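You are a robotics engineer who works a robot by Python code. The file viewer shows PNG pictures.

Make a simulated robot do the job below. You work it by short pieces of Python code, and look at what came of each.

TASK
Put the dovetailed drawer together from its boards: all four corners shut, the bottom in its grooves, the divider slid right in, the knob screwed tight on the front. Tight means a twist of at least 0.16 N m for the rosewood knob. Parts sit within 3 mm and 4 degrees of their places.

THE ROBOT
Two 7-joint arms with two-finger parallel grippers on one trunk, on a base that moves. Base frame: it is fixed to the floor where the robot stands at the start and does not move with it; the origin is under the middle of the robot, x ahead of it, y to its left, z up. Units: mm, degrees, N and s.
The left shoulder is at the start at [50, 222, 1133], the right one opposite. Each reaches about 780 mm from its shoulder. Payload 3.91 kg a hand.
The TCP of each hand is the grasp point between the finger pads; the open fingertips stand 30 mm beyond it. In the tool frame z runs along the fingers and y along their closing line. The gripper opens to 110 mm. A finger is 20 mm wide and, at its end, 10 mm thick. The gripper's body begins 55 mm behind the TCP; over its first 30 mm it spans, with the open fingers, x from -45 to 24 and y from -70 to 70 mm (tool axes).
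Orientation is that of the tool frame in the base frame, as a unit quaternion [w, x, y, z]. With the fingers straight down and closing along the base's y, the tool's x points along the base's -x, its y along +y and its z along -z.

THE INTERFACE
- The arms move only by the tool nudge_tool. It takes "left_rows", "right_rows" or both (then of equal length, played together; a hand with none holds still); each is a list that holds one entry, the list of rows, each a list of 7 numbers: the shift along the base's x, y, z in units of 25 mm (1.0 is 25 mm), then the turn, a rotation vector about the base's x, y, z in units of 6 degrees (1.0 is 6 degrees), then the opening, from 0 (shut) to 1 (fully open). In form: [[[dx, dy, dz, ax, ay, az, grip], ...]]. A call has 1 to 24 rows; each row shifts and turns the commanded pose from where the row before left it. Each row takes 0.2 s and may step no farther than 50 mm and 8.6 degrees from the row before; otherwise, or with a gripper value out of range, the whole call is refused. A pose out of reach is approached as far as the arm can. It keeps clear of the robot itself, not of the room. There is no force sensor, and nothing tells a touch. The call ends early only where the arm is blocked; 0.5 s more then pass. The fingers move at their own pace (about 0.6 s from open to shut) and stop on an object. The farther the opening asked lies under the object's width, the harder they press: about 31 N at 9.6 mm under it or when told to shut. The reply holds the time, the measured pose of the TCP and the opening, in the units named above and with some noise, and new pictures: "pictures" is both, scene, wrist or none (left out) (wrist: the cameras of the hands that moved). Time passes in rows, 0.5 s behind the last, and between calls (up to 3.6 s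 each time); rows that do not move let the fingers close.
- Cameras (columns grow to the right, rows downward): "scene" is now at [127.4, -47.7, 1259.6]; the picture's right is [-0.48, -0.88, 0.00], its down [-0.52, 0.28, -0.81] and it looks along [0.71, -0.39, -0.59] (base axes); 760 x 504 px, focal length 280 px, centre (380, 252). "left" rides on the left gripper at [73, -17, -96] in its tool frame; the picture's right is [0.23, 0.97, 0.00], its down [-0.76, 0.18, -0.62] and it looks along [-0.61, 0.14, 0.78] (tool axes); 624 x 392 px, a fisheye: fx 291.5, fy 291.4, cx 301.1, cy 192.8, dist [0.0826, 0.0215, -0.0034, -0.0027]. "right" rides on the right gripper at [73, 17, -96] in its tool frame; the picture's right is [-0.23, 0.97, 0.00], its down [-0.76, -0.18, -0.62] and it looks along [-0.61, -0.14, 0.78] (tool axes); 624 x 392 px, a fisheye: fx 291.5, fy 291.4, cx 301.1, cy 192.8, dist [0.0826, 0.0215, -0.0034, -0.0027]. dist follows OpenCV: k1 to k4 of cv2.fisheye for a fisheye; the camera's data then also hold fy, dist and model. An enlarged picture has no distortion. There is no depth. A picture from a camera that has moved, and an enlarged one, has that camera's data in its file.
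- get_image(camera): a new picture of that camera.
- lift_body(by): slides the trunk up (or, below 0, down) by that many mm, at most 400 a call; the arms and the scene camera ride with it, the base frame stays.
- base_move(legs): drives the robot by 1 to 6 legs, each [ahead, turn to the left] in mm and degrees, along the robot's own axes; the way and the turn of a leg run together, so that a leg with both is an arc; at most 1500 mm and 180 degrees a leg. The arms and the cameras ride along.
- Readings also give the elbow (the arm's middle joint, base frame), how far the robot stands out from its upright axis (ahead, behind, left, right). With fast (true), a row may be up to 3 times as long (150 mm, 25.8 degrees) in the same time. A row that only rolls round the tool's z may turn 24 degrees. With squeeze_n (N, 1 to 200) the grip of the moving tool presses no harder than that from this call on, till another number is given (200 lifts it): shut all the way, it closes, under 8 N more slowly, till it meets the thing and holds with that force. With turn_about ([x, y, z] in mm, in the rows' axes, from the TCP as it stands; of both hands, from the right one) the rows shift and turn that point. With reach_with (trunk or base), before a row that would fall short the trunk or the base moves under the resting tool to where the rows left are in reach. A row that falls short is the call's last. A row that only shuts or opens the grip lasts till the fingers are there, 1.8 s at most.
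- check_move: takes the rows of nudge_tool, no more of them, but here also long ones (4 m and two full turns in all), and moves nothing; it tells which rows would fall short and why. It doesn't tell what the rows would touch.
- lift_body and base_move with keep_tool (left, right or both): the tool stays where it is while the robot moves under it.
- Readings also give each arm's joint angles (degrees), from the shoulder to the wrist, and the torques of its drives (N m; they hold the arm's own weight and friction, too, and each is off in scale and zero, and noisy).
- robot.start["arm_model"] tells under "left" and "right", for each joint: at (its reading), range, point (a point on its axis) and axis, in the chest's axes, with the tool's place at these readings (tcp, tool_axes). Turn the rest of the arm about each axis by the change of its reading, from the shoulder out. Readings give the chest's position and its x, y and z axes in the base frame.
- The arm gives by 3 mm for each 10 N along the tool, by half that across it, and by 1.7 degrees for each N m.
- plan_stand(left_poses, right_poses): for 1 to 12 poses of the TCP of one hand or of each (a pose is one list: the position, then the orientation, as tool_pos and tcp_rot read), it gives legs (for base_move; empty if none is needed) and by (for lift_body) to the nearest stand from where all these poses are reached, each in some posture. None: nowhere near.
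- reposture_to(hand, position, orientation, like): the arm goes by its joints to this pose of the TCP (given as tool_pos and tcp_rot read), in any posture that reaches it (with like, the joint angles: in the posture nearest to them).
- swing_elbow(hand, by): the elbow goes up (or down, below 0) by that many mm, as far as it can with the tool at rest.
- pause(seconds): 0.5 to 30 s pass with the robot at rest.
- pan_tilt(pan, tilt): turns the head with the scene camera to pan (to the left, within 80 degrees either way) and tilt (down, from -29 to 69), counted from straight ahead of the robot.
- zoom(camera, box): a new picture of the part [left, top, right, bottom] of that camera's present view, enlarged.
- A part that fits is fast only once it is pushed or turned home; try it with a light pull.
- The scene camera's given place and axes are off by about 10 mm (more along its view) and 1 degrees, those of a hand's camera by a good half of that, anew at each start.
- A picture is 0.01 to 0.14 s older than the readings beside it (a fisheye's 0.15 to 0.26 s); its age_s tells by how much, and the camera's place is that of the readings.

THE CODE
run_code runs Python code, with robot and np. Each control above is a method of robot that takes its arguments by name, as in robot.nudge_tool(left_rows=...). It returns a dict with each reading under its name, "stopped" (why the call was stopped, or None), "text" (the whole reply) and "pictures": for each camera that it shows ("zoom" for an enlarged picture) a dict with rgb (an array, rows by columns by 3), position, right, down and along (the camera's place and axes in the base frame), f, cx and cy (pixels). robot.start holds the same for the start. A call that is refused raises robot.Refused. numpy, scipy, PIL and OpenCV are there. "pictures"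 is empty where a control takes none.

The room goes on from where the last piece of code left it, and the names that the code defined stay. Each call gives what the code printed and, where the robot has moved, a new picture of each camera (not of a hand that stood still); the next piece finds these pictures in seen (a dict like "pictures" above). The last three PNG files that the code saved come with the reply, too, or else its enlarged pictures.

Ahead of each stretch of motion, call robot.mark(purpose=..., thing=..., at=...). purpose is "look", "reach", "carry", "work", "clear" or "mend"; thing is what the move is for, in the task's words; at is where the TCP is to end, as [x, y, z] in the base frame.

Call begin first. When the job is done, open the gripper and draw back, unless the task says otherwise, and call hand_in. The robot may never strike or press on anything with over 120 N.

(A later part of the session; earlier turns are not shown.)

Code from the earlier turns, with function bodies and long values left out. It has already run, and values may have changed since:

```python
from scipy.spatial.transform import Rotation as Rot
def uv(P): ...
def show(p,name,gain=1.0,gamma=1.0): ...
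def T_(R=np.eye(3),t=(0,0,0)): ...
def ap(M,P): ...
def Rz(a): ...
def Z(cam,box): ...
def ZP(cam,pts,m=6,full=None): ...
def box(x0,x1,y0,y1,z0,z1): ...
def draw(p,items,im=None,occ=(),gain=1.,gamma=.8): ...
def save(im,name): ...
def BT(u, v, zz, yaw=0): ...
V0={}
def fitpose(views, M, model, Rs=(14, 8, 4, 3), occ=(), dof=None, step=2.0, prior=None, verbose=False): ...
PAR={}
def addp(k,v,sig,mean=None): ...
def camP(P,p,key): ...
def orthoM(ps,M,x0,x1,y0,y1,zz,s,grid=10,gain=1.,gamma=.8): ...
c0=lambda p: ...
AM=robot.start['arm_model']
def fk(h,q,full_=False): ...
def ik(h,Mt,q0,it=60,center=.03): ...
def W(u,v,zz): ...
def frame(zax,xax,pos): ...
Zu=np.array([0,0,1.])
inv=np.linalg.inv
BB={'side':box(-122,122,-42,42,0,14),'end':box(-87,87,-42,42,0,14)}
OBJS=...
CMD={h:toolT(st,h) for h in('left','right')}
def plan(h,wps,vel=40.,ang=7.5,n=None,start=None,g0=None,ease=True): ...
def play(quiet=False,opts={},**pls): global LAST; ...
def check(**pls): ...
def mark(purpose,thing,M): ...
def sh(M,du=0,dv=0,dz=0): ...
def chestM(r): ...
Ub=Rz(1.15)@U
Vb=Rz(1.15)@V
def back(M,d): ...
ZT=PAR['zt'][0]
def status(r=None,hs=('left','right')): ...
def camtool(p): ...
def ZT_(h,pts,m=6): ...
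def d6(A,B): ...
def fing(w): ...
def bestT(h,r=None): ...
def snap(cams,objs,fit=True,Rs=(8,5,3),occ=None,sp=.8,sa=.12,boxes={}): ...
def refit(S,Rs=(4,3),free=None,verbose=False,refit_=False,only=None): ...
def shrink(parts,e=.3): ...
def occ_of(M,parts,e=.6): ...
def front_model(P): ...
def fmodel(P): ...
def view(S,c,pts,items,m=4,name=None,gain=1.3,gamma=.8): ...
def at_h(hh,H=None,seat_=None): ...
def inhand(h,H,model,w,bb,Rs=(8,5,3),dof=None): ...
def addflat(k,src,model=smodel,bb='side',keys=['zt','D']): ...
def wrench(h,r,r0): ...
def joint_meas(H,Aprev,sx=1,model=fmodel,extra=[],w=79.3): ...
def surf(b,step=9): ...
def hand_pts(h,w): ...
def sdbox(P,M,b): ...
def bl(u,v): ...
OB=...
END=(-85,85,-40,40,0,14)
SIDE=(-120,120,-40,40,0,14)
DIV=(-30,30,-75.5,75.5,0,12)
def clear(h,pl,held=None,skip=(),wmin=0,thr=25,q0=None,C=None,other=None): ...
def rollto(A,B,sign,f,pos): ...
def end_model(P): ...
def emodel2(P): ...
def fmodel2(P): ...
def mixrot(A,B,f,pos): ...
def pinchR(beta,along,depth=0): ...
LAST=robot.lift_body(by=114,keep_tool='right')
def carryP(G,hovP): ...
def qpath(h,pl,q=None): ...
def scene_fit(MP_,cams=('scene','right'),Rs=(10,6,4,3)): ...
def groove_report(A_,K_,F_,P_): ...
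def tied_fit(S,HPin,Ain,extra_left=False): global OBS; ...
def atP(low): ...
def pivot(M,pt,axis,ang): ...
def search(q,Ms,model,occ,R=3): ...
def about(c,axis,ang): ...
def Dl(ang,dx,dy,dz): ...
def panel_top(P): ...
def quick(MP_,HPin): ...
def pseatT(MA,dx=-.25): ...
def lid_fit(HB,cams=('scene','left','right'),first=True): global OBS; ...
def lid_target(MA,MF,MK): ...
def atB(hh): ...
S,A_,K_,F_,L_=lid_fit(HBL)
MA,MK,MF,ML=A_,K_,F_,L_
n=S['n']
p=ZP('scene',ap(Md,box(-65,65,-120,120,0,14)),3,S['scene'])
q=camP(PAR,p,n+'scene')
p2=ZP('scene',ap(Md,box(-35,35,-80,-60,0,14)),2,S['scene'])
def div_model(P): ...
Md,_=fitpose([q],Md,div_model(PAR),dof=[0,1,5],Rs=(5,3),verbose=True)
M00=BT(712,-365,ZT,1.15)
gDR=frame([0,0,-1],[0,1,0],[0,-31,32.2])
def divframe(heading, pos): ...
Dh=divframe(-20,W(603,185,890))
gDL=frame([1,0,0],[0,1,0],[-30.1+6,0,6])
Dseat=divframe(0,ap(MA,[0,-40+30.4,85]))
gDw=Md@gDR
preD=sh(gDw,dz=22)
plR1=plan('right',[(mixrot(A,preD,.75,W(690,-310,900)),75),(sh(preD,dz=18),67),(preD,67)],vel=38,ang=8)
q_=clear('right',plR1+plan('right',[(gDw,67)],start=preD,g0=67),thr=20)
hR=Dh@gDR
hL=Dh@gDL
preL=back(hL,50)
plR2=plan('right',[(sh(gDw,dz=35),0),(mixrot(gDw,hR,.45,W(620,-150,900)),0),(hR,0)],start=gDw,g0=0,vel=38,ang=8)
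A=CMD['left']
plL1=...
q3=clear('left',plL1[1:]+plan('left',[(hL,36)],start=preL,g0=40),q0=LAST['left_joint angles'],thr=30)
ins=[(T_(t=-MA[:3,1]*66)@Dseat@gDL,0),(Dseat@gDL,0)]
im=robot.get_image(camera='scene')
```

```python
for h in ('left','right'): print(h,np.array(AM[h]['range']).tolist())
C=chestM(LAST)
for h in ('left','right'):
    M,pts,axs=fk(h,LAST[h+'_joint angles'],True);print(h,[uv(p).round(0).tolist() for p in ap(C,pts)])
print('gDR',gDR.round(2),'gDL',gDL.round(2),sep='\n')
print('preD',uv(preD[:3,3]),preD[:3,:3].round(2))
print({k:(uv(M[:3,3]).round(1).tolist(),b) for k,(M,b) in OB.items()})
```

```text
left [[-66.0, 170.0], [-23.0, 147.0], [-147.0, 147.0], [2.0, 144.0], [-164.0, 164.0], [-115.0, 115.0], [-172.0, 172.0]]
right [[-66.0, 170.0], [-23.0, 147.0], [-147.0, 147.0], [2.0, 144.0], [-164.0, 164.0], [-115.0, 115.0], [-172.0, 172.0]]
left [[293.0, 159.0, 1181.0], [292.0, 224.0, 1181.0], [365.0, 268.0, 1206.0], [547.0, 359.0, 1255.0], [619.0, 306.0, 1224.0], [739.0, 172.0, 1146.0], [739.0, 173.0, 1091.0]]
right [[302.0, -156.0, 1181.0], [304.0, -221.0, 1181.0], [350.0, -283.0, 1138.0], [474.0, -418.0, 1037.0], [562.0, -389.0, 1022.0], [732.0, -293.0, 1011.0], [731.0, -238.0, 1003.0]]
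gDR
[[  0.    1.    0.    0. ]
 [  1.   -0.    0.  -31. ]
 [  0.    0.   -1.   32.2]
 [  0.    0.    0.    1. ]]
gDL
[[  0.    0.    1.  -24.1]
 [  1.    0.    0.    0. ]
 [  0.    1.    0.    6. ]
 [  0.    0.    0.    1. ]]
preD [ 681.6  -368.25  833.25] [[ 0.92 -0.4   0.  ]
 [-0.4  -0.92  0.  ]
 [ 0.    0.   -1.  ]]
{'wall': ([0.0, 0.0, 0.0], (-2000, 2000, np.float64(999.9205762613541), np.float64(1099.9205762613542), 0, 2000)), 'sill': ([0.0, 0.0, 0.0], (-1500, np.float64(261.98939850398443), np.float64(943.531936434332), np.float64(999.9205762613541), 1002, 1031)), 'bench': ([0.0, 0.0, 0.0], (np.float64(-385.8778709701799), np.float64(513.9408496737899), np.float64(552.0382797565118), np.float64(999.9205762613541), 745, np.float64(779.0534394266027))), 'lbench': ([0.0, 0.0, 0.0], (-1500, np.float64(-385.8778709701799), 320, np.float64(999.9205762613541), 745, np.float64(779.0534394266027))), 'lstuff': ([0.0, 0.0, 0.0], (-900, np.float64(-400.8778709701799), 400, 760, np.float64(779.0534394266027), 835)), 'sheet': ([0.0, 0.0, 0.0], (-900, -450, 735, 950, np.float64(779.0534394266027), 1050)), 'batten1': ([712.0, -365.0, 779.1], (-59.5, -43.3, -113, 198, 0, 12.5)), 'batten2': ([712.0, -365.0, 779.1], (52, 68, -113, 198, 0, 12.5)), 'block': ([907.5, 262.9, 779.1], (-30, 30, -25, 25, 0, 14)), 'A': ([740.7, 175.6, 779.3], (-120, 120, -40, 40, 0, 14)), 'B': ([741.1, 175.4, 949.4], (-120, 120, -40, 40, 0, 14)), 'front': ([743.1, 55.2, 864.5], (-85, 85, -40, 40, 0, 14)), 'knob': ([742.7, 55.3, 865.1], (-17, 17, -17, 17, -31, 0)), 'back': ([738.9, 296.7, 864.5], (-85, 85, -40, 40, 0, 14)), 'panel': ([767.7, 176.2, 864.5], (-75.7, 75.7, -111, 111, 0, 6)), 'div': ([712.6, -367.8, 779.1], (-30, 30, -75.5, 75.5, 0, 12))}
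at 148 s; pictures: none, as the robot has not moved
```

```python
def Ryd(a): return T_(Rot.from_euler('y',a,degrees=True).as_matrix())
def trace(h,pl,q0=None,C=None):
    q=np.array(LAST[h+'_joint angles'] if q0 is None else q0,float);C=chestM(LAST) if C is None else C;Q=[q];E=0
    for M,g in pl:
        q,ep,er,pts=ik(h,inv(C)@M,q,it=14,center=.003);Q.append(q);E=max(E,ep,er*3)
    Q=np.array(Q);rg=np.array(AM[h]['range'])
    mar=np.minimum(Q-rg[:,0],rg[:,1]-Q).min(0)
    return Q,E,mar,np.abs(np.diff(Q,axis=0)).max()
def gdl(p,x=-22.,y=0.):
    # left pinch, tool pitched down by p about its closing line
    c,s=np.cos(np.radians(p)),np.sin(np.radians(p))
    return frame([c,-s,0],[s,c,0],[x,y,6])
L0=CMD['left']
res=[]
for hd in (-60,-45,-30):
  for (u,v,z) in ((620,20,940),(640,-20,940),(620,60,960),(600,0,900),(660,-40,960)):
    Dh=divframe(hd,W(u,v,z))
    hR=Dh@gDR
    up=sh(Md@gDR,dz=70)
    plR=plan('right',[(preD,67),(Md@gDR,67,0),(up,0),(hR,0)])
    QR,ER,mR,sR=trace('right',plR)
    for p in (0,20):
        g=gdl(p);hL=Dh@g;preL=back(hL,60)
        w1=sh(L0,dz=50)
        side=frame(-Vb,Zu,W(600,140,1020))
        plL=plan('left',[(w1,100),(mixrot(L0,preL,.55,(w1[:3,3]+preL[:3,3])/2+[0,0,45]),60),(preL,40),(hL,40,0),(sh(Dseat@g,du=-85),0),(Dseat@g,0)])
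        QL,EL,mL,sL=trace('left',plL)
        print(hd,(u,v,z),p,'R',round(ER,1),mR.min().round(),round(sR),QR[-1].round(),'L',round(EL,1),mL.min().round(),mL.argmin(),round(sL),QL[-1].round())
```

```text
-60 (620, 20, 940) 0 R 85.8 0.0 54 [ -27.    3.  -29.  120. -155.    5.  -35.] L 0.0 15.0 3 20 [ 27.  42. -79. 104. -62. -68. -70.]
-60 (620, 20, 940) 20 R 85.8 0.0 54 [ -27.    3.  -29.  120. -155.    5.  -35.] L 14.1 0.0 1 29 [ -13.  -23.    8.  115. -164.   32.  -38.]
-60 (640, -20, 940) 0 R 65.8 0.0 49 [ -24.   11.  -25.  121. -156.    5.  -25.] L 0.0 15.0 1 24 [ -16.   -8.   -4.  104. -140.   -3.  -49.]
-60 (640, -20, 940) 20 R 65.8 0.0 49 [ -24.   11.  -25.  121. -156.    5.  -25.] L 14.1 0.0 1 23 [ -13.  -23.    8.  115. -164.   32.  -38.]
-60 (620, 60, 960) 0 R 138.7 0.0 67 [ -28.   -6.  -32.  119. -160.    9.  -39.] L 0.0 10.0 1 34 [ -16.  -12.   -1.  104.  -51.    3. -141.]
-60 (620, 60, 960) 20 R 138.7 0.0 67 [ -28.   -6.  -32.  119. -160.    9.  -39.] L 14.1 0.0 1 37 [ -13.  -23.    8.  115. -164.   32.  -38.]
-60 (600, 0, 900) 0 R 86.6 0.0 58 [ -28.   12.  -31.  115. -154.   -6.  -31.] L 0.0 15.0 3 27 [ -16.   -7.   -5.  104. -125.   -3.  -63.]
-60 (600, 0, 900) 20 R 86.6 0.0 58 [ -28.   12.  -31.  115. -154.   -6.  -31.] L 14.1 0.0 1 34 [ -13.  -23.    8.  115. -164.   32.  -38.]
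-60 (660, -40, 960) 0 R 54.3 0.0 43 [ -21.   14.  -22.  123. -157.   10.  -19.] L 0.0 6.0 4 23 [ -16.   -8.   -4.  104. -146.   -2.  -43.]
-60 (660, -40, 960) 20 R 54.3 0.0 43 [ -21.   14.  -22.  123. -157.   10.  -19.] L 14.1 0.0 1 23 [ -13.  -23.    8.  115. -164.   32.  -38.]
-45 (620, 20, 940) 0 R 23.5 0.0 27 [ -12.   25.  -38.  119. -157.    4.  -12.] L 3.7 0.0 4 38 [ -16.   -8.   -4.  104. -145.   -2.  -44.]
-45 (620, 20, 940) 20 R 23.5 0.0 27 [ -12.   25.  -38.  119. -157.    4.  -12.] L 25.7 0.0 1 40 [ -13.  -23.    8.  115. -164.   32.  -38.]
-45 (640, -20, 940) 0 R 17.2 0.0 25 [  -9.   34.  -37.  119. -157.   -0.   -2.] L 3.9 0.0 4 32 [ -16.   -8.   -4.  104. -145.   -2.  -44.]
-45 (640, -20, 940) 20 R 17.2 0.0 25 [  -9.   34.  -37.  119. -157.   -0.   -2.] L 33.0 0.0 1 35 [ -13.  -23.    8.  115. -164.   32.  -38.]
-45 (620, 60, 960) 0 R 25.7 0.0 26 [ -13.   15.  -38.  120. -157.   11.  -18.] L 2.5 0.0 4 45 [ -16.   -8.   -4.  104. -148.   -2.  -42.]
-45 (620, 60, 960) 20 R 25.7 0.0 26 [ -13.   15.  -38.  120. -157.   11.  -18.] L 44.6 0.0 1 44 [ -13.  -23.    8.  115. -164.   32.  -38.]
-45 (600, 0, 900) 0 R 19.3 0.0 31 [ -15.   31.  -40.  114. -156.   -7.  -12.] L 4.7 0.0 4 44 [ -16.   -8.   -4.  104. -141.   -3.  -48.]
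-45 (600, 0, 900) 20 R 19.3 0.0 31 [ -15.   31.  -40.  114. -156.   -7.  -12.] L 35.3 0.0 1 42 [ -13.  -23.    8.  115. -164.   32.  -38.]
-45 (660, -40, 960) 0 R 9.5 0.0 27 [  -5.   39.  -35.  120. -157.    1.    5.] L 3.5 0.0 4 32 [ -16.   -8.   -4.  104. -145.   -2.  -44.]
-45 (660, -40, 960) 20 R 9.5 0.0 27 [  -5.   39.  -35.  120. -157.    1.    5.] L 39.9 0.0 1 30 [ -13.  -23.    8.  115. -164.   32.  -38.]
-30 (620, 20, 940) 0 R 0.6 0.0 15 [  12.   43.  -58.  115. -156.   -7.    8.] L 52.2 0.0 3 41 [ -16.   -8.   -4.  104. -140.   -3.  -49.]
-30 (620, 20, 940) 20 R 0.6 0.0 15 [  12.   43.  -58.  115. -156.   -7.    8.] L 147.9 0.0 2 37 [  96.   12. -147.  116. -164.   86.  156.]
-30 (640, -20, 940) 0 R 0.0 0.0 13 [  16.   50.  -60.  113. -157.  -13.   15.] L 55.7 0.0 4 46 [ -16.   -8.   -5.  104. -137.   -3.  -52.]
-30 (640, -20, 940) 20 R 0.0 0.0 13 [  16.   50.  -60.  113. -157.  -13.   15.] L 113.1 0.0 2 36 [  96.   12. -147.  116. -164.   86.  156.]
-30 (620, 60, 960) 0 R 1.6 0.0 16 [  11.   35.  -56.  117. -157.    2.    6.] L 69.3 0.0 3 45 [ -16.   -8.   -4.  104. -144.   -2.  -45.]
-30 (620, 60, 960) 20 R 1.6 0.0 16 [  11.   35.  -56.  117. -157.    2.    6.] L 176.0 0.0 2 32 [  96.   12. -147.  116. -164.   86.  156.]
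-30 (600, 0, 900) 0 R 1.0 0.0 21 [   8.   45.  -60.  110. -157.  -16.    6.] L 53.6 0.0 3 44 [ -16.   -8.   -5.  104. -136.   -3.  -53.]
-30 (600, 0, 900) 20 R 1.0 0.0 21 [   8.   45.  -60.  110. -157.  -16.    6.] L 154.2 0.0 2 37 [  96.   12. -147.  116. -164.   86.  156.]
-30 (660, -40, 960) 0 R 0.0 3.0 12 [  22.   54.  -62.  113. -156.  -15.   21.] L 66.1 0.0 4 46 [ -16.   -8.   -5.  104. -136.   -3.  -53.]
-30 (660, -40, 960) 20 R 0.0 3.0 12 [  22.   54.  -62.  113. -156.  -15.   21.] L 81.1 0.0 2 30 [  96.   12. -147.  116. -164.   86.  156.]
at 148 s; pictures: none, as the robot has not moved
```

```python
import time,itertools
def rotv(ax,a): return Rot.from_rotvec(np.array(ax,float)*np.radians(a)).as_matrix()
def dhand(hd,roll,pit,pos):
    # flat divider (x=-V,y=+U), rolled about its long axis (left edge up), far end pitched up, then yawed
    R0=np.stack([-Vb,Ub,Zu],1)
    R=Rz(hd)@rotv(-Vb,pit)@rotv(Ub,roll)@R0
    return T_(R,pos)@T_(t=(0,0,-6))
FLx=T_(t=(0,0,6))@T_(rotv([1,0,0],180))@T_(t=(0,0,-6))
FLz=T_(rotv([0,0,1],180))
def gL(p,camup,flip):
    g=gdl(p)
    if not camup: g=g@FLz
    return (FLx@g if flip else g), (Dseat@FLx if flip else Dseat)
t0=time.time();res=[]
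for db in (0,-90):
  C=sh(chestM(LAST),du=db)
  for hd,roll,pit in ((0,0,0),(0,35,0),(35,0,0),(35,30,0),(35,0,35),(60,0,30),(0,35,35)):
    Dh=dhand(hd,roll,pit,W(640,-70,930))
    for p,camup,flip in ((0,1,0),(0,1,1),(25,1,0),(25,1,1),(25,0,0),(25,0,1)):
        g,Ds=gL(p,camup,flip);hL=Dh@g;preL=back(hL,60)
        w1=sh(L0,dz=50)
        plL=plan('left',[(w1,100),(mixrot(L0,preL,.55,(w1[:3,3]+preL[:3,3])/2+[0,0,40]),60),(preL,40),(hL,40,0),(sh(Ds@g,du=-85),0),(Ds@g,0)],vel=60,ang=12)
        q0=ik('left',inv(C)@L0,LAST['left_joint angles'],it=20,center=.003)[0]
        QL,EL,mL,sL=trace('left',plL,q0,C)
        res.append((db,hd,roll,pit,p,camup,flip,EL,mL.min(),sL,np.abs(np.diff(QL,axis=0)).sum(),QL[-1]))
print(time.time()-t0)
for r in sorted([r for r in res if r[7]<1.5],key=lambda r:r[10])[:30]: print(r[:7],np.round(r[7:11],1),r[11].round())
```

```text
42.063899517059326
(0, 35, 0, 35, 25, 1, 0) [  0.   11.3  16.3 586. ] [  76.   39. -126.  116.  -13.  -77.  -59.]
(0, 35, 0, 35, 0, 1, 0) [  0.   19.6  21.7 598. ] [  49.   41. -107.  104.  -51.  -82.  -60.]
(-90, 35, 0, 35, 25, 1, 0) [  0.    9.4  20.1 627.6] [  84.   31. -130.   98.   -5.  -63.  -54.]
(0, 0, 0, 0, 0, 1, 0) [  0.   17.6  12.4 635.7] [ 33.  42. -86. 104. -59. -72. -67.]
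(-90, 35, 0, 35, 0, 1, 0) [  0.   28.7  19.2 637.8] [ 37.  34. -78.  87. -57. -58. -66.]
(0, 35, 0, 0, 25, 1, 0) [  0.   12.3  13.3 648.4] [  59.   46. -106.  116.  -18.  -73.  -73.]
(-90, 0, 35, 0, 0, 1, 1) [  0.   11.6  15.9 660.4] [   2.  -11.    1.   87.  -46.    1. -146.]
(-90, 0, 35, 35, 0, 1, 1) [  0.   28.1  13.2 662. ] [ 14.  23. -42.  87. -72. -37. -79.]
(-90, 0, 0, 0, 0, 1, 0) [  0.   24.8  14.1 672.4] [  51.   35. -100.   87.  -48.  -68.  -57.]
(0, 35, 0, 0, 0, 1, 0) [  0.   19.4  20.1 680.8] [ 25.  41. -77. 104. -63. -67. -70.]
(-90, 35, 0, 0, 0, 1, 0) [  0.   28.7  16.2 683.4] [ 36.  34. -76.  87. -57. -58. -66.]
(-90, 35, 0, 0, 25, 1, 0) [  0.   17.8  13.  691.1] [  79.   34. -124.   98.   -6.  -62.  -60.]
(0, 0, 0, 0, 25, 0, 1) [  0.    6.2  17.9 717.9] [-12. -16.  -2. 116.  -7. -39.  -9.]
(-90, 60, 0, 30, 25, 1, 0) [  0.    1.8  25.7 720.2] [  89.   26. -139.   98.   -2.  -63.  -47.]
(0, 0, 35, 0, 0, 1, 1) [  0.    9.9  19.6 721.2] [ -16.  -12.   -2.  104.  -47.    3. -144.]
(-90, 0, 0, 0, 25, 0, 1) [  0.    5.6  13.3 721.4] [  6. -15.   2.  98.  -9. -39.  -7.]
(-90, 35, 0, 0, 25, 0, 1) [  0.   28.5  18.6 739. ] [ 38.  37. -68.  98. -15. -56.  81.]
(0, 0, 35, 35, 0, 1, 1) [  0.    0.1  17.2 742.5] [-12.  10. -20. 104. -88. -21. -87.]
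(-90, 35, 0, 35, 25, 0, 1) [  0.   28.7  14.1 756.1] [ 22.  27. -43.  98. -17. -51.  59.]
(0, 35, 0, 0, 25, 0, 1) [  0.    3.   30.1 861.1] [ 35.  46. -78. 116. -22. -67.  89.]
(0, 35, 0, 35, 25, 0, 1) [   0.     1.2   40.  1058.7] [ -9.   6. -16. 116. -19. -44.  23.]
at 148 s; pictures: none, as the robot has not moved
```

```python
g,Ds=gL(0,1,0);gDL=g
for hd,roll,pit,pos in ((0,0,0,(610,-90,930)),(15,0,15,(620,-80,930)),(25,0,25,(630,-80,930))):
    print('=====',hd,roll,pit,pos)
    Dh=dhand(hd,roll,pit,W(*pos));hL=Dh@g;preL=back(hL,55);hR=Dh@gDR
    w1=sh(L0,dz=50)
    pA=plan('left',[(w1,100),(mixrot(L0,preL,.5,W(660,95,1030)),60),(preL,40)],vel=40,ang=7.8)
    pB=plan('left',[(hL,40)],start=preL,g0=40)
    ins0=sh(Ds@g,du=-72)
    pC=plan('left',[(mixrot(hL,ins0,.5,W(590,40,915)),0),(sh(ins0,du=-15),0),(ins0,0)],start=hL,g0=0,ang=7.8)
    pD=plan('left',[(Ds@g,0)],start=ins0,g0=0)
    Q,E,m,s=trace('left',pA+pB+pC+pD);print(len(pA),len(pC),round(E,1),m.round(),round(s));print(Q[::3].round().astype(int).tolist())
    check(left=pA);check(left=pA+pB+pC+pD)
    q=clear('left',pA+pB,skip=['div'])
    q=clear('left',pC,held=(inv(g),DIV),skip=['div'],q0=q)
    pR=plan('right',[(preD,67),(Md@gDR,67,0),(sh(Md@gDR,dz=60),0),(hR,0)])
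    Q,E,m,s=trace('right',pR);print('R',round(E,1),m.round(),round(s));print(Q[::3].round().astype(int).tolist());check(right=pR)
```

```text
===== 0 0 0 (610, -90, 930)
20 18 0.0 [ 60.  52.  22.  11.  91.  32. 104.] 9
[[108, 29, -124, 87, -72, 66, -41], [110, 31, -119, 87, -71, 73, -41], [105, 35, -111, 86, -57, 76, -33], [100, 40, -106, 89, -45, 73, -24], [90, 44, -101, 95, -36, 62, -17], [75, 46, -97, 99, -26, 47, -18], [55, 43, -88, 101, -14, 34, -27], [46, 38, -84, 100, -10, 29, -31], [47, 34, -85, 101, -12, 22, -31], [49, 44, -90, 117, -20, -3, -36], [50, 50, -97, 129, -25, -29, -46], [44, 51, -98, 133, -36, -51, -56], [36, 50, -98, 128, -50, -67, -63], [30, 48, -96, 118, -63, -80, -67], [29, 45, -92, 112, -64, -80, -68], [33, 42, -87, 104, -59, -72, -67]]
every row is in reach
every row is in reach
left 23 rows; ik err 0.0 end q [ 48.  32. -86.  98.  -8.  25. -33.] {('cam', 'B'): (np.float64(-7.0), 18), ('cam', 'front'): (np.float64(-6.0), 21), ('finger', 'B'): (np.float64(-6.0), 0), ('finger', 'panel'): (np.float64(0.1), 1), ('body', 'B'): (np.float64(12.6), 15), ('cam', 'knob'): (np.float64(18.1), 22), ('wrist', 'B'): (np.float64(21.4), 16), ('cam', 'panel'): (np.float64(23.1), 16)}
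left 18 rows; ik err 0.0 end q [ 28.  46. -93. 113. -65. -81. -68.] {('cam', 'front'): (np.float64(-2.6), 0), ('cam', 'B'): (np.float64(0.3), 1), ('held', 'bench'): (np.float64(9.8), 17), ('held', 'A'): (np.float64(11.6), 17), ('held', 'B'): (np.float64(11.9), 17), ('held', 'front'): (np.float64(22.2), 9), ('cam', 'knob'): (np.float64(24.6), 0)}
R 0.0 [92. 60. 62. 19. 61. 21. 83.] 10
[[46, 46, -54, 82, -37, 62, -89], [45, 57, -59, 92, -42, 50, -74], [50, 67, -68, 100, -55, 42, -49], [57, 72, -76, 103, -75, 42, -19], [61, 72, -81, 103, -91, 52, 7], [63, 69, -84, 96, -100, 65, 23], [65, 68, -84, 94, -101, 74, 28], [69, 64, -83, 113, -103, 83, 49], [73, 51, -83, 123, -102, 90, 72], [78, 37, -85, 125, -99, 94, 87]]
every row is in reach
===== 15 0 15 (620, -80, 930)
20 15 0.0 [60. 52. 22. 14. 91. 42. 99.] 12
[[108, 29, -124, 87, -72, 66, -41], [110, 31, -119, 88, -71, 72, -41], [106, 38, -111, 91, -59, 71, -32], [100, 45, -105, 97, -50, 63, -23], [90, 51, -101, 106, -43, 47, -18], [71, 53, -95, 112, -34, 28, -23], [40, 48, -77, 113, -21, 16, -40], [30, 40, -70, 110, -19, 12, -45], [32, 36, -73, 109, -21, 6, -45], [29, 44, -76, 123, -29, -19, -54], [23, 47, -77, 130, -40, -41, -64], [16, 48, -77, 128, -56, -56, -69], [12, 46, -75, 118, -70, -69, -72], [13, 44, -72, 112, -70, -69, -73], [19, 40, -69, 104, -65, -62, -72]]
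every row is in reach
every row is in reach
left 23 rows; ik err 0.0 end q [ 33.  34. -73. 107. -17.   9. -47.] {('finger', 'B'): (np.float64(-6.0), 0), ('finger', 'panel'): (np.float64(0.1), 1), ('cam', 'B'): (np.float64(11.0), 17), ('cam', 'front'): (np.float64(19.0), 22)}
left 15 rows; ik err 0.0 end q [ 11.  44. -72. 113. -72. -69. -73.] {('held', 'bench'): (np.float64(9.8), 14), ('held', 'A'): (np.float64(11.6), 14), ('held', 'B'): (np.float64(11.9), 14), ('cam', 'B'): (np.float64(22.7), 0)}
R 0.0 [96. 63. 61. 10. 46. 25. 83.] 10
[[46, 46, -54, 82, -37, 62, -89], [45, 57, -59, 92, -42, 50, -74], [50, 67, -68, 100, -54, 42, -50], [57, 72, -76, 103, -75, 42, -19], [61, 72, -81, 103, -91, 52, 6], [63, 69, -84, 96, -100, 65, 23], [65, 67, -84, 94, -101, 73, 28], [68, 67, -83, 116, -107, 78, 45], [71, 55, -84, 130, -115, 84, 65], [74, 40, -86, 134, -118, 90, 77]]
every row is in reach
===== 25 0 25 (630, -80, 930)
20 14 0.0 [ 60.  52.  22.  15.  91.  41. 100.] 15
[[108, 29, -124, 87, -72, 66, -41], [110, 31, -119, 88, -71, 72, -40], [106, 40, -111, 94, -62, 68, -31], [100, 48, -105, 103, -55, 56, -21], [90, 55, -102, 113, -51, 37, -15], [71, 55, -97, 119, -46, 14, -19], [30, 47, -70, 119, -42, 3, -34], [19, 37, -63, 115, -44, 2, -38], [25, 33, -69, 112, -44, -6, -38], [28, 42, -80, 124, -45, -32, -50], [23, 45, -82, 129, -52, -51, -63], [18, 47, -81, 124, -63, -64, -69], [15, 46, -79, 114, -71, -74, -72], [20, 43, -75, 108, -66, -68, -72]]
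every row is in reach
every row is in reach
left 23 rows; ik err 0.0 end q [ 24.  32. -67. 110. -41.  -1. -39.] {('finger', 'B'): (np.float64(-6.0), 0), ('finger', 'panel'): (np.float64(0.1), 1)}
left 14 rows; ik err 0.0 end q [ 14.  45. -76. 113. -71. -72. -72.] {('held', 'bench'): (np.float64(9.8), 13), ('held', 'A'): (np.float64(11.6), 13), ('held', 'B'): (np.float64(11.9), 13)}
R 0.0 [101.  69.  61.   6.  33.  32.  83.] 10
[[46, 46, -54, 82, -37, 62, -89], [45, 57, -59, 92, -41, 51, -74], [50, 67, -67, 100, -54, 42, -50], [57, 72, -76, 103, -74, 42, -20], [61, 72, -81, 103, -90, 51, 5], [63, 69, -83, 97, -99, 64, 22], [64, 67, -84, 93, -101, 73, 28], [67, 69, -83, 116, -108, 73, 41], [67, 60, -84, 132, -122, 76, 57], [69, 47, -86, 138, -131, 83, 66]]
every row is in reach
at 148 s; pictures: scene
```

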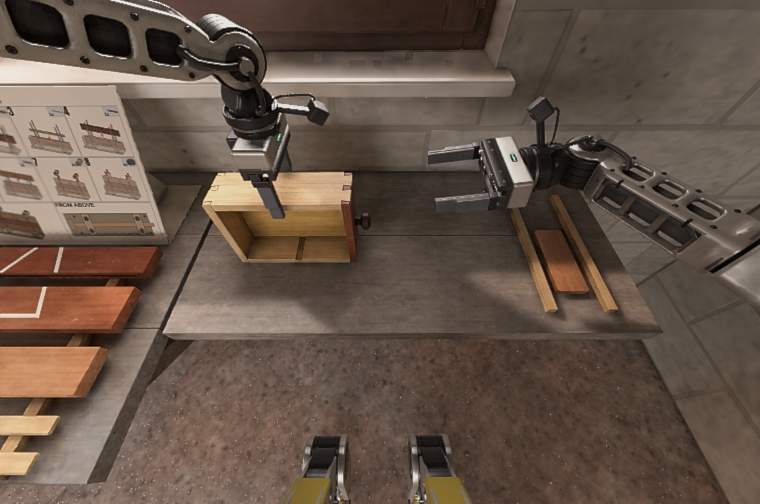

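```python
Dh=dhand(15,0,0,W(605,-100,930));hL=Dh@gDL;preL=back(hL,55);hR=Dh@gDR
a0=sh(L0,du=-1,dz=4.5);w1=sh(L0,du=-1,dz=52)
p0=[(a0,100),(sh(a0,dz=1),100),(sh(a0,dz=12),100),(sh(a0,dz=32),100),(w1,100)]
pA=plan('left',[(mixrot(L0,preL,.45,W(650,95,1025)),60),(preL,40)],start=w1,g0=100,vel=40,ang=7.8)
pR=plan('right',[(preD,67)],n=len(pA))
print(len(pA))
clear('left',p0+pA,skip=['div'],wmin=0);clear('right',pR)
check(left=p0+pA);check(right=pR)
Q,E,m,s=trace('left',p0+pA);print(E,m.round(),s,Q[-1].round())
for M,g_ in pR[::3]: print(uv(M[:3,3]).round(),round(g_),end=';')
```

```text
19
left 24 rows; ik err 0.0 end q [ 27.  41. -70. 114. -18.  10. -33.] {('finger', 'B'): (np.float64(-4.0), 0), ('finger', 'panel'): (np.float64(-1.4), 0), ('cam', 'B'): (np.float64(7.0), 20)}
right 19 rows; ik err 0.0 end q [  63.   66.  -85.   92. -102.   71.   28.] {('finger', 'batten1'): (np.float64(11.9), 18), ('finger', 'div'): (np.float64(12.7), 18), ('finger', 'batten2'): (np.float64(13.1), 18), ('finger', 'bench'): (np.float64(24.2), 18)}
every row is in reach
every row is in reach
3.0212691549237007e-13 [ 60.  52.  22.  29.  90.  40. 131.] 10.869639280964613 [ 26.  41. -70. 114. -21.  11. -31.]
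[ 727. -112.  981.] 99;[ 719. -157.  955.] 93;[ 711. -202.  929.] 88;[ 703. -247.  903.] 82;[ 695. -292.  877.] 77;[ 687. -337.  851.] 71;[ 682. -368.  833.] 67;
at 148 s; pictures: scene
```

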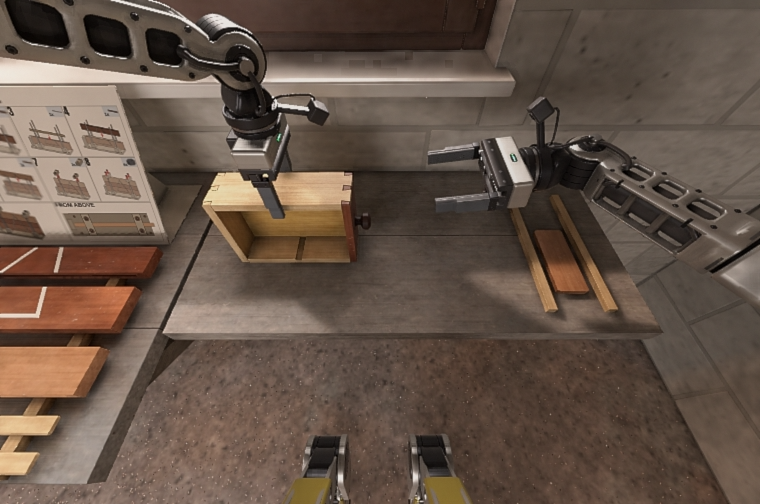

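```python
for pos,via,f in (((600,-120,955),(630,70,1035),.5),((595,-125,960),(625,70,1035),.5),((595,-110,965),(625,80,1040),.5)):
    Dh=dhand(18,0,0,W(*pos));hL=Dh@gDL;preL=back(hL,55);hR=Dh@gDR
    pA=plan('left',[(mixrot(L0,preL,f,W(*via)),60),(preL,40)],start=w1,g0=100,vel=40,ang=7.8)
    pB=plan('left',[(hL,40)],start=preL,g0=40)
    ins0=sh(Dseat@gDL,du=-72)
    pC=plan('left',[(mixrot(hL,ins0,.5,W(585,40,925)),0),(sh(ins0,du=-15),0),(ins0,0)],start=hL,g0=0,ang=7.8)
    pD=plan('left',[(Dseat@gDL,0)],start=ins0,g0=0)
    print(pos,len(pA),len(pC))
    q=clear('left',p0[2:]+pA+pB,skip=['div'],wmin=0,thr=45,q0=LAST['left_joint angles']);clear('left',pC,held=(inv(gDL),DIV),skip=['div'],q0=q,thr=40)
    Q,E,m,s=trace('left',p0+pA+pB+pC+pD);print(round(E,2),m.round(),round(s),Q[-1].round());check(left=p0+pA+pB+pC+pD)
    pR2=plan('right',[(preD,67),(Md@gDR,67,0),(sh(Md@gDR,dz=60),0),(hR,0)])
    Q,E,m,s=trace('right',pR2);print('R',round(E,1),m.round(),round(s),Q[-1].round());check(right=pR2)
```

```text
(600, -120, 955) 19 16
left 25 rows; ik err 0.0 end q [ 35.  29. -77. 112. -31.  -5. -19.] {('finger', 'B'): (np.float64(9.8), 1), ('finger', 'panel'): (np.float64(23.3), 0), ('cam', 'B'): (np.float64(33.4), 18), ('finger', 'front'): (np.float64(41.3), 10)}
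left 16 rows; ik err 0.0 end q [ 30.  46. -95. 113. -64. -82. -68.] {('held', 'bench'): (np.float64(9.8), 15), ('held', 'A'): (np.float64(11.6), 15), ('held', 'B'): (np.float64(11.9), 15), ('held', 'front'): (np.float64(30.3), 8)}
0.0 [ 60.  52.  22.  10.  90.  30. 105.] 11 [ 35.  42. -90. 104. -58. -73. -66.]
every row is in reach
R 0.0 [89. 69. 62. 14. 62. 20. 83.] 11 [ 81.  46. -82. 130. -94.  95.  66.]
every row is in reach
(595, -125, 960) 19 16
left 25 rows; ik err 0.0 end q [ 36.  29. -79. 114. -34.  -7. -16.] {('finger', 'B'): (np.float64(9.8), 1), ('finger', 'panel'): (np.float64(23.3), 0), ('cam', 'B'): (np.float64(39.7), 18), ('finger', 'front'): (np.float64(42.9), 10)}
left 16 rows; ik err 0.0 end q [ 32.  46. -97. 113. -64. -84. -67.] {('held', 'bench'): (np.float64(9.8), 15), ('held', 'A'): (np.float64(11.6), 15), ('held', 'B'): (np.float64(11.9), 15), ('held', 'front'): (np.float64(30.5), 8)}
0.0 [ 60.  52.  22.  10.  90.  29. 105.] 11 [ 37.  42. -91. 104. -58. -74. -66.]
every row is in reach
R 0.0 [89. 69. 62. 12. 62. 20. 83.] 11 [ 81.  47. -82. 132. -93.  95.  66.]
every row is in reach
(595, -110, 965) 19 16
left 25 rows; ik err 0.0 end q [ 36.  32. -78. 116. -29.  -6. -19.] {('finger', 'B'): (np.float64(9.8), 1), ('finger', 'panel'): (np.float64(23.3), 0), ('cam', 'B'): (np.float64(42.3), 18)}
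left 16 rows; ik err 0.0 end q [ 30.  46. -95. 113. -65. -82. -68.] {('held', 'bench'): (np.float64(9.8), 15), ('held', 'A'): (np.float64(11.6), 15), ('held', 'B'): (np.float64(11.9), 15), ('held', 'front'): (np.float64(30.6), 8)}
0.0 [ 60.  52.  22.  10.  90.  31. 104.] 12 [ 35.  42. -89. 104. -58. -73. -66.]
every row is in reach
R 0.0 [88. 67. 61. 13. 62. 19. 83.] 10 [ 82.  44. -82. 131. -92.  96.  69.]
every row is in reach
at 148 s; pictures: scene
```

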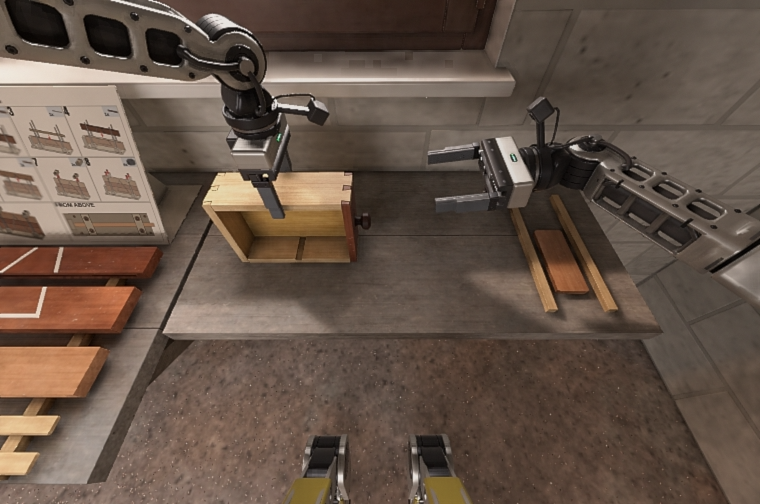

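```python
Dh=dhand(28,0,0,W(612,-120,950));hL=Dh@gDL;preL=back(hL,55);hR=Dh@gDR
pA=plan('left',[(mixrot(L0,preL,.5,W(635,65,1030)),60),(preL,40)],start=w1,g0=100,vel=40,ang=7.8)
pB=plan('left',[(hL,40)],start=preL,g0=40)
pC=plan('left',[(mixrot(hL,ins0,.5,W(590,40,920)),0),(sh(ins0,du=-15),0),(ins0,0)],start=hL,g0=0,ang=7.8)
q=clear('left',p0[2:]+pA+pB,skip=['div'],wmin=0,thr=45,q0=LAST['left_joint angles']);clear('left',pC,held=(inv(gDL),DIV),skip=['div'],q0=q,thr=40)
Q,E,m,s=trace('left',p0+pA+pB+pC+pD);print(round(E,2),m.round(),round(s),Q[-1].round());check(left=p0+pA+pB+pC+pD)
pR2=plan('right',[(preD,67),(Md@gDR,67,0),(sh(Md@gDR,dz=60),0),(hR,0)])
Q,E,m,s=trace('right',pR2);print('R',round(E,1),m.round(),round(s),Q[-1].round());check(right=pR2)
mark('clear','side board',w1)
r=play(left=p0)
Z('scene',[190,130,400,280])
```

```text
left 26 rows; ik err 0.0 end q [ 38.  28. -85. 114. -51. -22.   1.] {('finger', 'B'): (np.float64(9.8), 1), ('finger', 'panel'): (np.float64(23.3), 0), ('finger', 'front'): (np.float64(36.7), 10)}
left 16 rows; ik err 0.0 end q [  35.   45. -101.  113.  -62.  -86.  -66.] {('held', 'bench'): (np.float64(9.8), 15), ('held', 'A'): (np.float64(11.6), 15), ('held', 'B'): (np.float64(11.9), 15), ('held', 'front'): (np.float64(26.9), 7)}
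0.0 [ 60.  51.  22.  13.  90.  28. 106.] 9 [ 38.  42. -94. 104. -57. -75. -65.]
every row is in reach
R 0.0 [90. 69. 62. 16. 62. 21. 83.] 10 [ 80.  47. -83. 128. -95.  94.  53.]
every row is in reach
left cmd [ 740.92  173.19 1003.5 ] err [-2.08  0.87 -2.2 ] [-0.19  0.   -0.11] fk [-1.36  0.62 -1.09] [-0.24  0.12 -0.11] grip 99.3 
   q [112.9, 30.4, -121.8, 88.6, -69.1, 71.5, -41.6] tau [9.22, -0.59, 7.02, -2.26, -0.03, -0.04, -0.03] elbow [ 537.  368. 1275.]
t 149.3 chest [ 249.58    0.22 1181.2 ] stopped None
at 149 s; pictures: scene, left, 622_zoom.png
```

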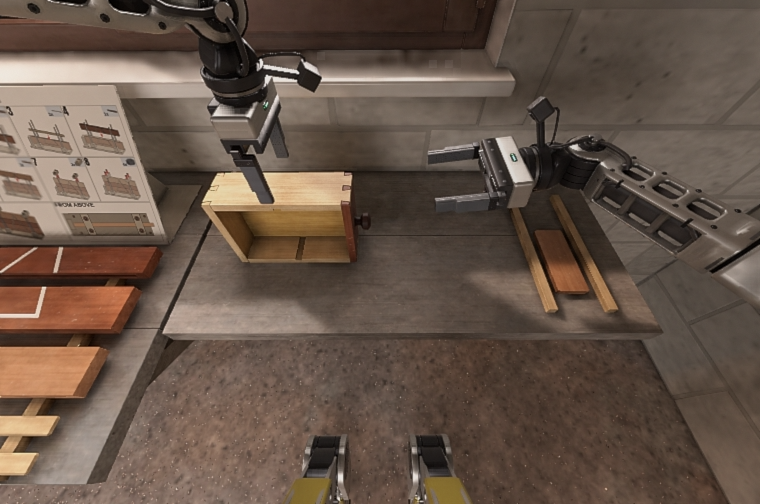

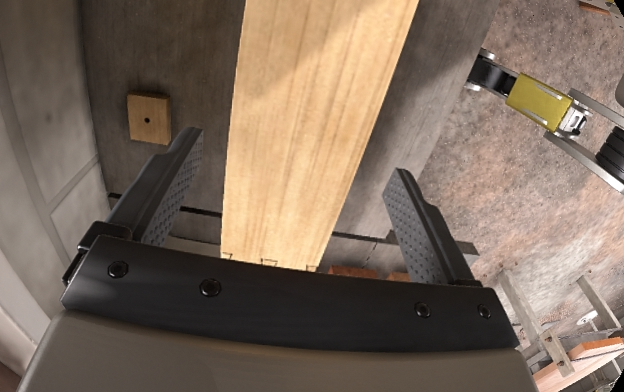

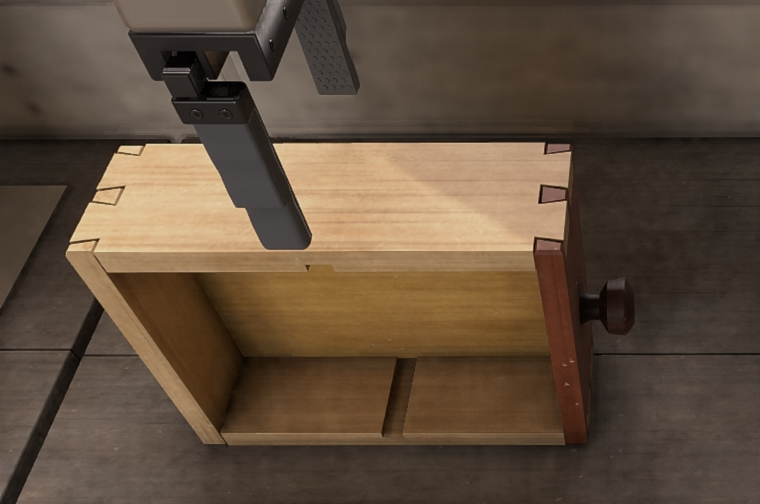

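```python
pR=plan('right',[(sh(preD,dz=40),67),(preD,67)],n=len(pA))
clear('right',pR);check(left=pA,right=pR)
mark('reach','divider',preD)
r=play(left=pA,right=pR)
print(list(OBJS.keys()))
```

```text
right 20 rows; ik err 0.0 end q [  62.   67.  -84.   93. -102.   71.   28.] {('finger', 'batten1'): (np.float64(11.9), 19), ('finger', 'div'): (np.float64(12.7), 19), ('finger', 'batten2'): (np.float64(13.1), 19), ('finger', 'bench'): (np.float64(24.2), 19)}
every row is in reach
left cmd [574.49 -52.75 950.  ] err [ 0.4   1.32 -0.1 ] [ 0.22  0.11 -0.11] fk [-0.4   1.02  0.11] [ 0.14  0.11 -0.2 ] grip 40.0 
   q [25.2, 37.2, -75.2, 122.5, -48.6, -14.7, -8.1] tau [4.44, 0.16, 4.99, 6.37, -0.36, 0.19, -0.04] elbow [401. 391. 957.]
right cmd [ 681.6  -368.25  833.25] err [0.74 0.5  0.25] [-0.03  0.11 -0.15] fk [ 0.01  0.12 -0.65] [ 0.03  0.07 -0.15] grip 67.2 
   q [63.1, 66.5, -84.9, 92.4, -101.8, 71.0, 28.2] tau [9.96, 2.67, 6.16, 1.27, -0.03, -0.02, -0.02] elbow [ 437. -482. 1121.]
t 154.0 chest [ 249.45    0.27 1180.8 ] stopped None
['A', 'B', 'back', 'front', 'knob', 'panel', 'F5', 'N5', 'F6', 'F7', 'A7', 'F8', 'A8', 'F9', 'A9', 'E10', 'A10', 'E11', 'A11', 'E12', 'A12', 'E13', 'A13', 'E14', 'A14', 'Fr', 'E15', 'A15', 'K16', 'F16', 'A16', 'P17', 'P18', 'P19', 'K20', 'F20', 'A20', 'P20', 'K21', 'F21', 'A21', 'P21', 'K22', 'F22', 'A22', 'P22', 'K23', 'F23', 'A23', 'P23', 'K24', 'F24', 'A24', 'P24', 'K25', 'F25', 'A25', 'P25', 'K26', 'F26', 'A26', 'P26', 'K29', 'F29', 'A29', 'L29', 'K30', 'F30', 'A30', 'L30', 'K31', 'F31', 'A31', 'L31']
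at 154 s; pictures: scene, right, left
```

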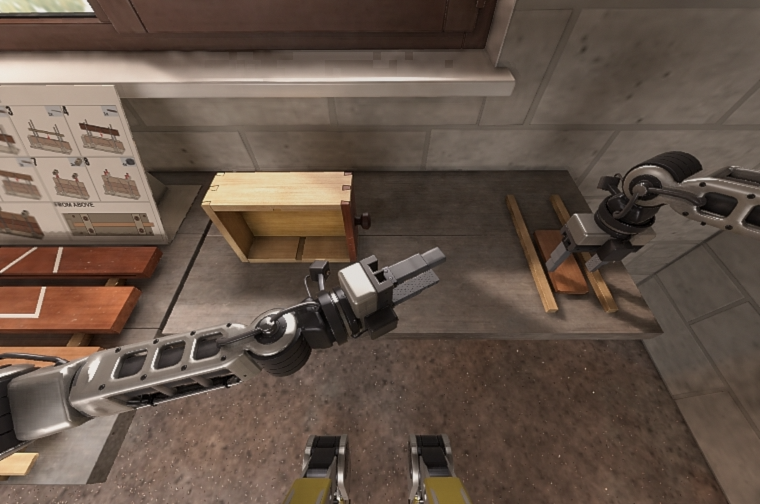

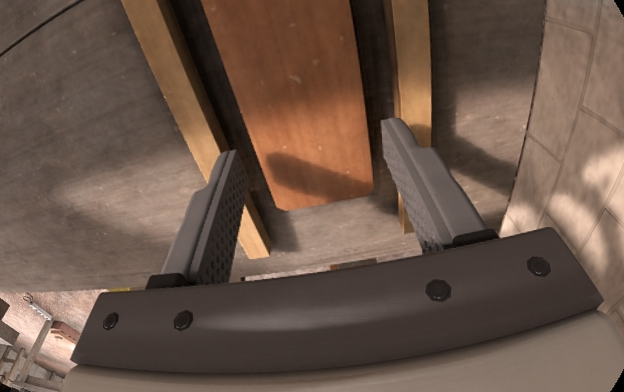

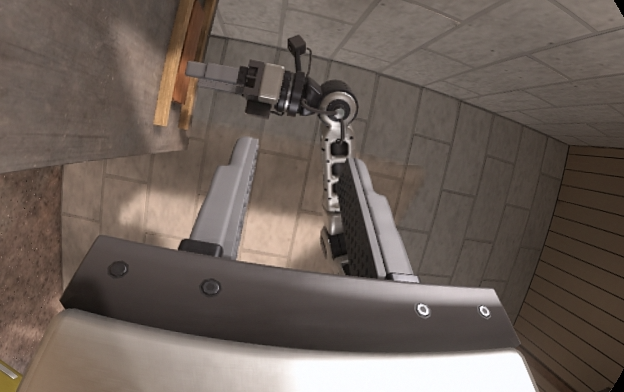

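```python
print(PAR['DD'],BB['div'])
Hr=bestT('right');H0=inv(Hr)@Md
p=ZT_('right',ap(H0,np.array([[x,y,z] for x in(-62,70) for y in(-90,25) for z in(0,12)])),4);q=camtool(p)
H1,ms=fitpose([q],H0,div_model(PAR),Rs=(10,6,3),occ=fing(67),verbose=True)
print('delta',d6(H0,H1));print('hand in div',np.round(inv(H1),2))
def boxE(b):
    P=box(*b);E=[(a,c) for i,a in enumerate(P) for c in P[i+1:] if np.sum(np.abs(a-c)>1e-6)==1];return np.array(E),[P]
its=[(H1,div_model(PAR))]+[(H1@inv(Md)@OB[k][0],boxE(OB[k][1])) for k in('batten1','batten2')]
save(draw(q,its,occ=fing(67),gain=1.3,gamma=.8),'a.png')
```

```text
[ 60.2 151.   12.    2.    4.7   3.2] [[-32. -77.   0.]
 [-32. -77.  12.]
 [ 32. -77.   0.]
 [ 32. -77.  12.]
 [ 32.  77.   0.]
 [ 32.  77.  12.]
 [-32.  77.   0.]
 [-32.  77.  12.]]
n 58 med 0.04 in 0.88
delta [-0.    0.11  1.61  0.25 -4.04  0.19]
hand in div [[  0.01   1.    -0.07   3.38]
 [  1.    -0.01  -0.01 -30.73]
 [ -0.01  -0.07  -1.    52.14]
 [  0.     0.     0.     1.  ]]
at 154 s; pictures: a.png
```

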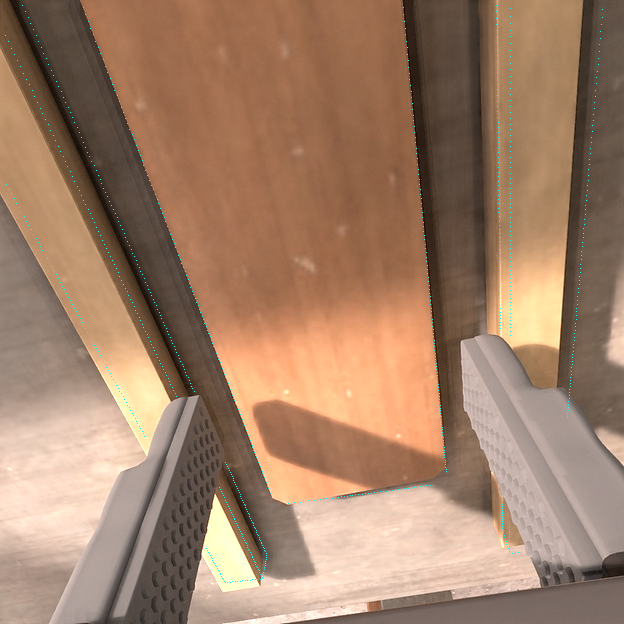

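```python
for dof in([0,1,5],[0,1,2,5]):
    H1,ms=fitpose([q],H0,div_model(PAR),Rs=(10,6,3),occ=fing(67),verbose=True,dof=dof)
    print('delta',d6(H0,H1),'TCP in div',np.round(inv(H1)[:3,3],2))
its=[(H1,div_model(PAR))]+[(H1@inv(Md)@OB[k][0],boxE(OB[k][1])) for k in('batten1','batten2')]
save(draw(q,its,occ=fing(67),gain=1.3,gamma=.8),'a.png')
for k in('batten1','batten2'):
    B0=H1@inv(Md)@OB[k][0];B1,_=fitpose([q],B0,boxE(OB[k][1]),Rs=(10,6,3),occ=fing(67),verbose=True,dof=[0,5])
    b=OB[k][1];print(k,d6(B0,B1),ap(inv(H1)@B1,np.array([[b[0],-31,12],[b[1],-31,12]])).round(1))
```

```text
n 55 med 0.23 in 1.0
delta [-0.39  0.16  0.   -0.    0.    0.27] TCP in div [  0.04 -31.    53.73]
n 56 med 0.11 in 1.0
delta [-0.33  0.56  0.45 -0.    0.    0.23] TCP in div [  0.01 -31.4   53.27]
n 67 med 0.57 in 0.61
batten1 [-1.24  0.    0.   -0.    0.   -0.04] [[-63.4 -31.8  12. ]
 [-47.2 -31.7  12. ]]
n 48 med 0.35 in 0.81
batten2 [-2.1  -0.    0.    0.    0.    0.07] [[ 47.3 -31.2  12. ]
 [ 63.3 -31.1  12. ]]
at 154 s; pictures: a.png
```

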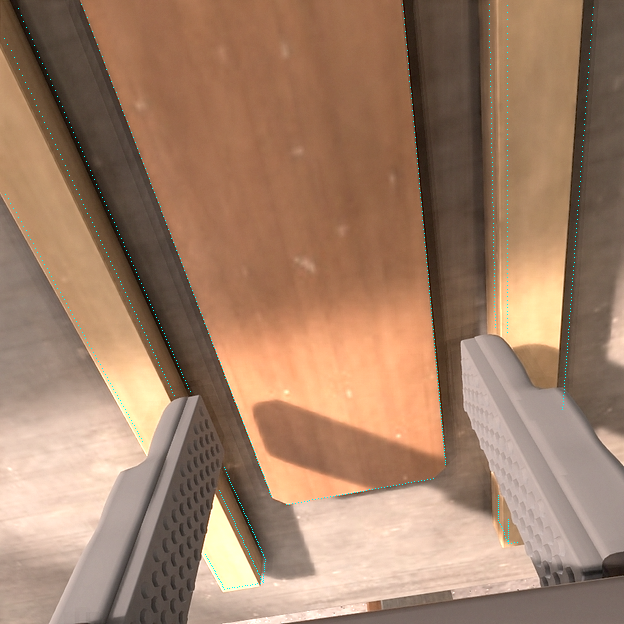

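```python
gD=sh(CMD['right'],dz=-21.3)
mark('reach','divider',gD)
pl=plan('right',[(gD,67)],vel=12,n=3)+[(gD,67),(gD,0)]
r=play(right=pl)
H2,q=inhand('right',inv(gDR),div_model,r['right_grip_width'],'div',dof=[0,1,2,5])
print('TCP in div',inv(H2)[:3,3].round(2))
save(draw(q,[(H2,div_model(PAR))],occ=fing(60),gain=1.3),'a.png')
```

```text
right cmd [ 681.6  -368.25  811.95] err [ 0.57 -0.34  0.05] [-0.03  0.11 -0.15] fk [ 0.97 -0.22 -1.25] [ 0.06  0.03 -0.2 ] grip 59.4 
   q [60.9, 64.8, -85.5, 89.7, -102.7, 68.2, 27.7] tau [10.29, 2.64, 5.97, 1.38, 0.04, 0.0, 0.0] elbow [ 440. -479. 1110.]
t 155.6 chest [ 249.58    0.22 1180.8 ] stopped None
n 50 med 0.08 in 1.0
moved in hand [-0.19 -0.12  0.63  0.    0.    0.57]
TCP in div [ -0.11 -30.88  31.57]
at 156 s; pictures: scene, right, a.png
```

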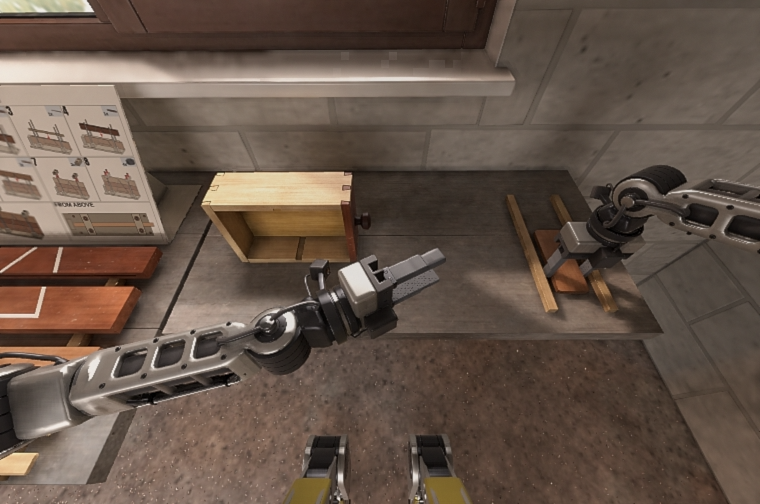

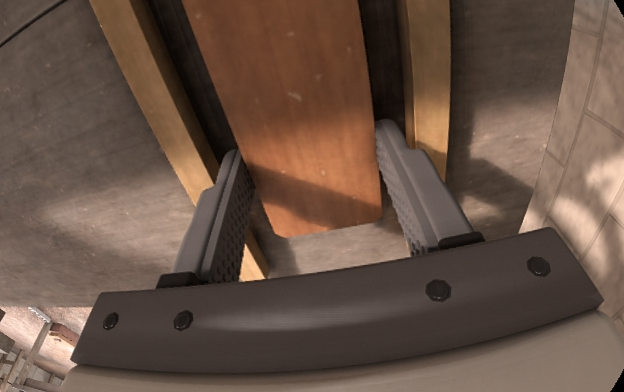

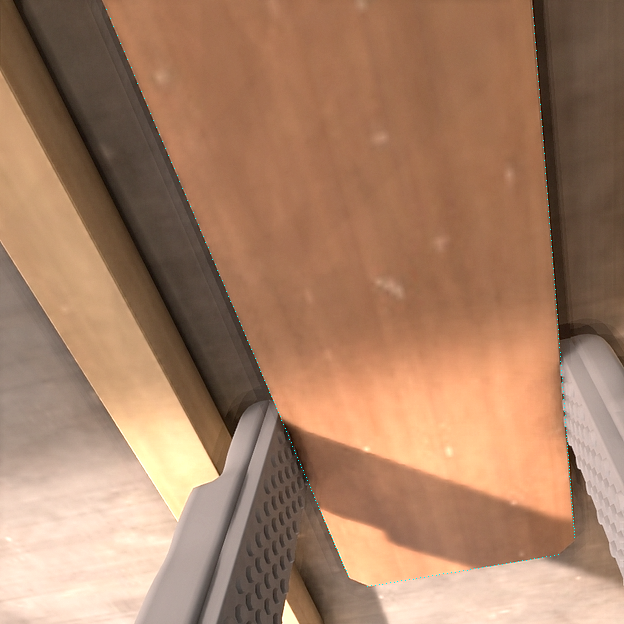

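```python
HR=H2
hR=Dh@inv(HR)
pl=plan('right',[(sh(gD,dz=55),0),(Dh@T_(t=(55,0,0))@inv(HR),0),(hR,0)],vel=36)
clear('right',pl,held=(HR,DIV),skip=['div']);check(right=pl)
from scipy.spatial import cKDTree
def hh(ML_,wl,MR_,wr,held=None):
    A={k:ap(ML_,P) for k,P in hand_pts('left',wl).items()};B={k:ap(MR_,P) for k,P in hand_pts('right',wr).items()}
    if held is not None: B['held']=ap(MR_@held,surf(DIV,4))
    return {(a,b):round(float(cKDTree(P).query(Q_)[0].min()),1) for a,P in A.items() for b,Q_ in B.items()}
print(min(min(hh(CMD['left'],40,M,60,HR).values()) for M,_ in pl));print(hh(hL,40,hR,60),hh(hL,12,hR,85))
mark('carry','divider',hR)
r=play(right=pl)
H3,q=inhand('right',HR,div_model,60,'div',dof=[0,1,2,3,5])
```

```text
right 11 rows; ik err 0.0 end q [ 80.  46. -82. 128. -95.  95.  54.] {('held', 'bench'): (np.float64(9.1), 0), ('finger', 'bench'): (np.float64(10.7), 0), ('held', 'batten1'): (np.float64(15.5), 0), ('held', 'batten2'): (np.float64(19.0), 0)}
every row is in reach
11.4
{('finger', 'finger'): 10.7, ('finger', 'body'): 31.9, ('finger', 'cam'): 90.6, ('body', 'finger'): 19.0, ('body', 'body'): 29.5, ('body', 'cam'): 101.1, ('cam', 'finger'): 116.8, ('cam', 'body'): 124.5, ('cam', 'cam'): 160.5} {('finger', 'finger'): 10.5, ('finger', 'body'): 45.4, ('finger', 'cam'): 102.9, ('body', 'finger'): 10.4, ('body', 'body'): 19.7, ('body', 'cam'): 101.1, ('cam', 'finger'): 107.9, ('cam', 'body'): 121.8, ('cam', 'cam'): 160.5}
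right cmd [ 584.98 -134.94  975.57] err [ 0.15 -1.17  2.03] [-0.31 -0.15 -0.41] fk [ 1.06  0.24 -0.15] [-0.28 -0.09 -0.36] grip 59.4 
   q [77.8, 46.1, -80.8, 127.9, -96.6, 95.7, 54.1] tau [10.59, -0.82, 6.19, 1.31, 0.11, 0.01, 0.04] elbow [ 527. -418. 1142.]
t 158.3 chest [ 250.34    0.24 1183.9 ] stopped None
n 55 med 0.23 in 0.93
moved in hand [-0.11 -0.08 -0.42 -0.38 -0.    0.13]
at 158 s; pictures: scene, right, 633_zoom.png
```

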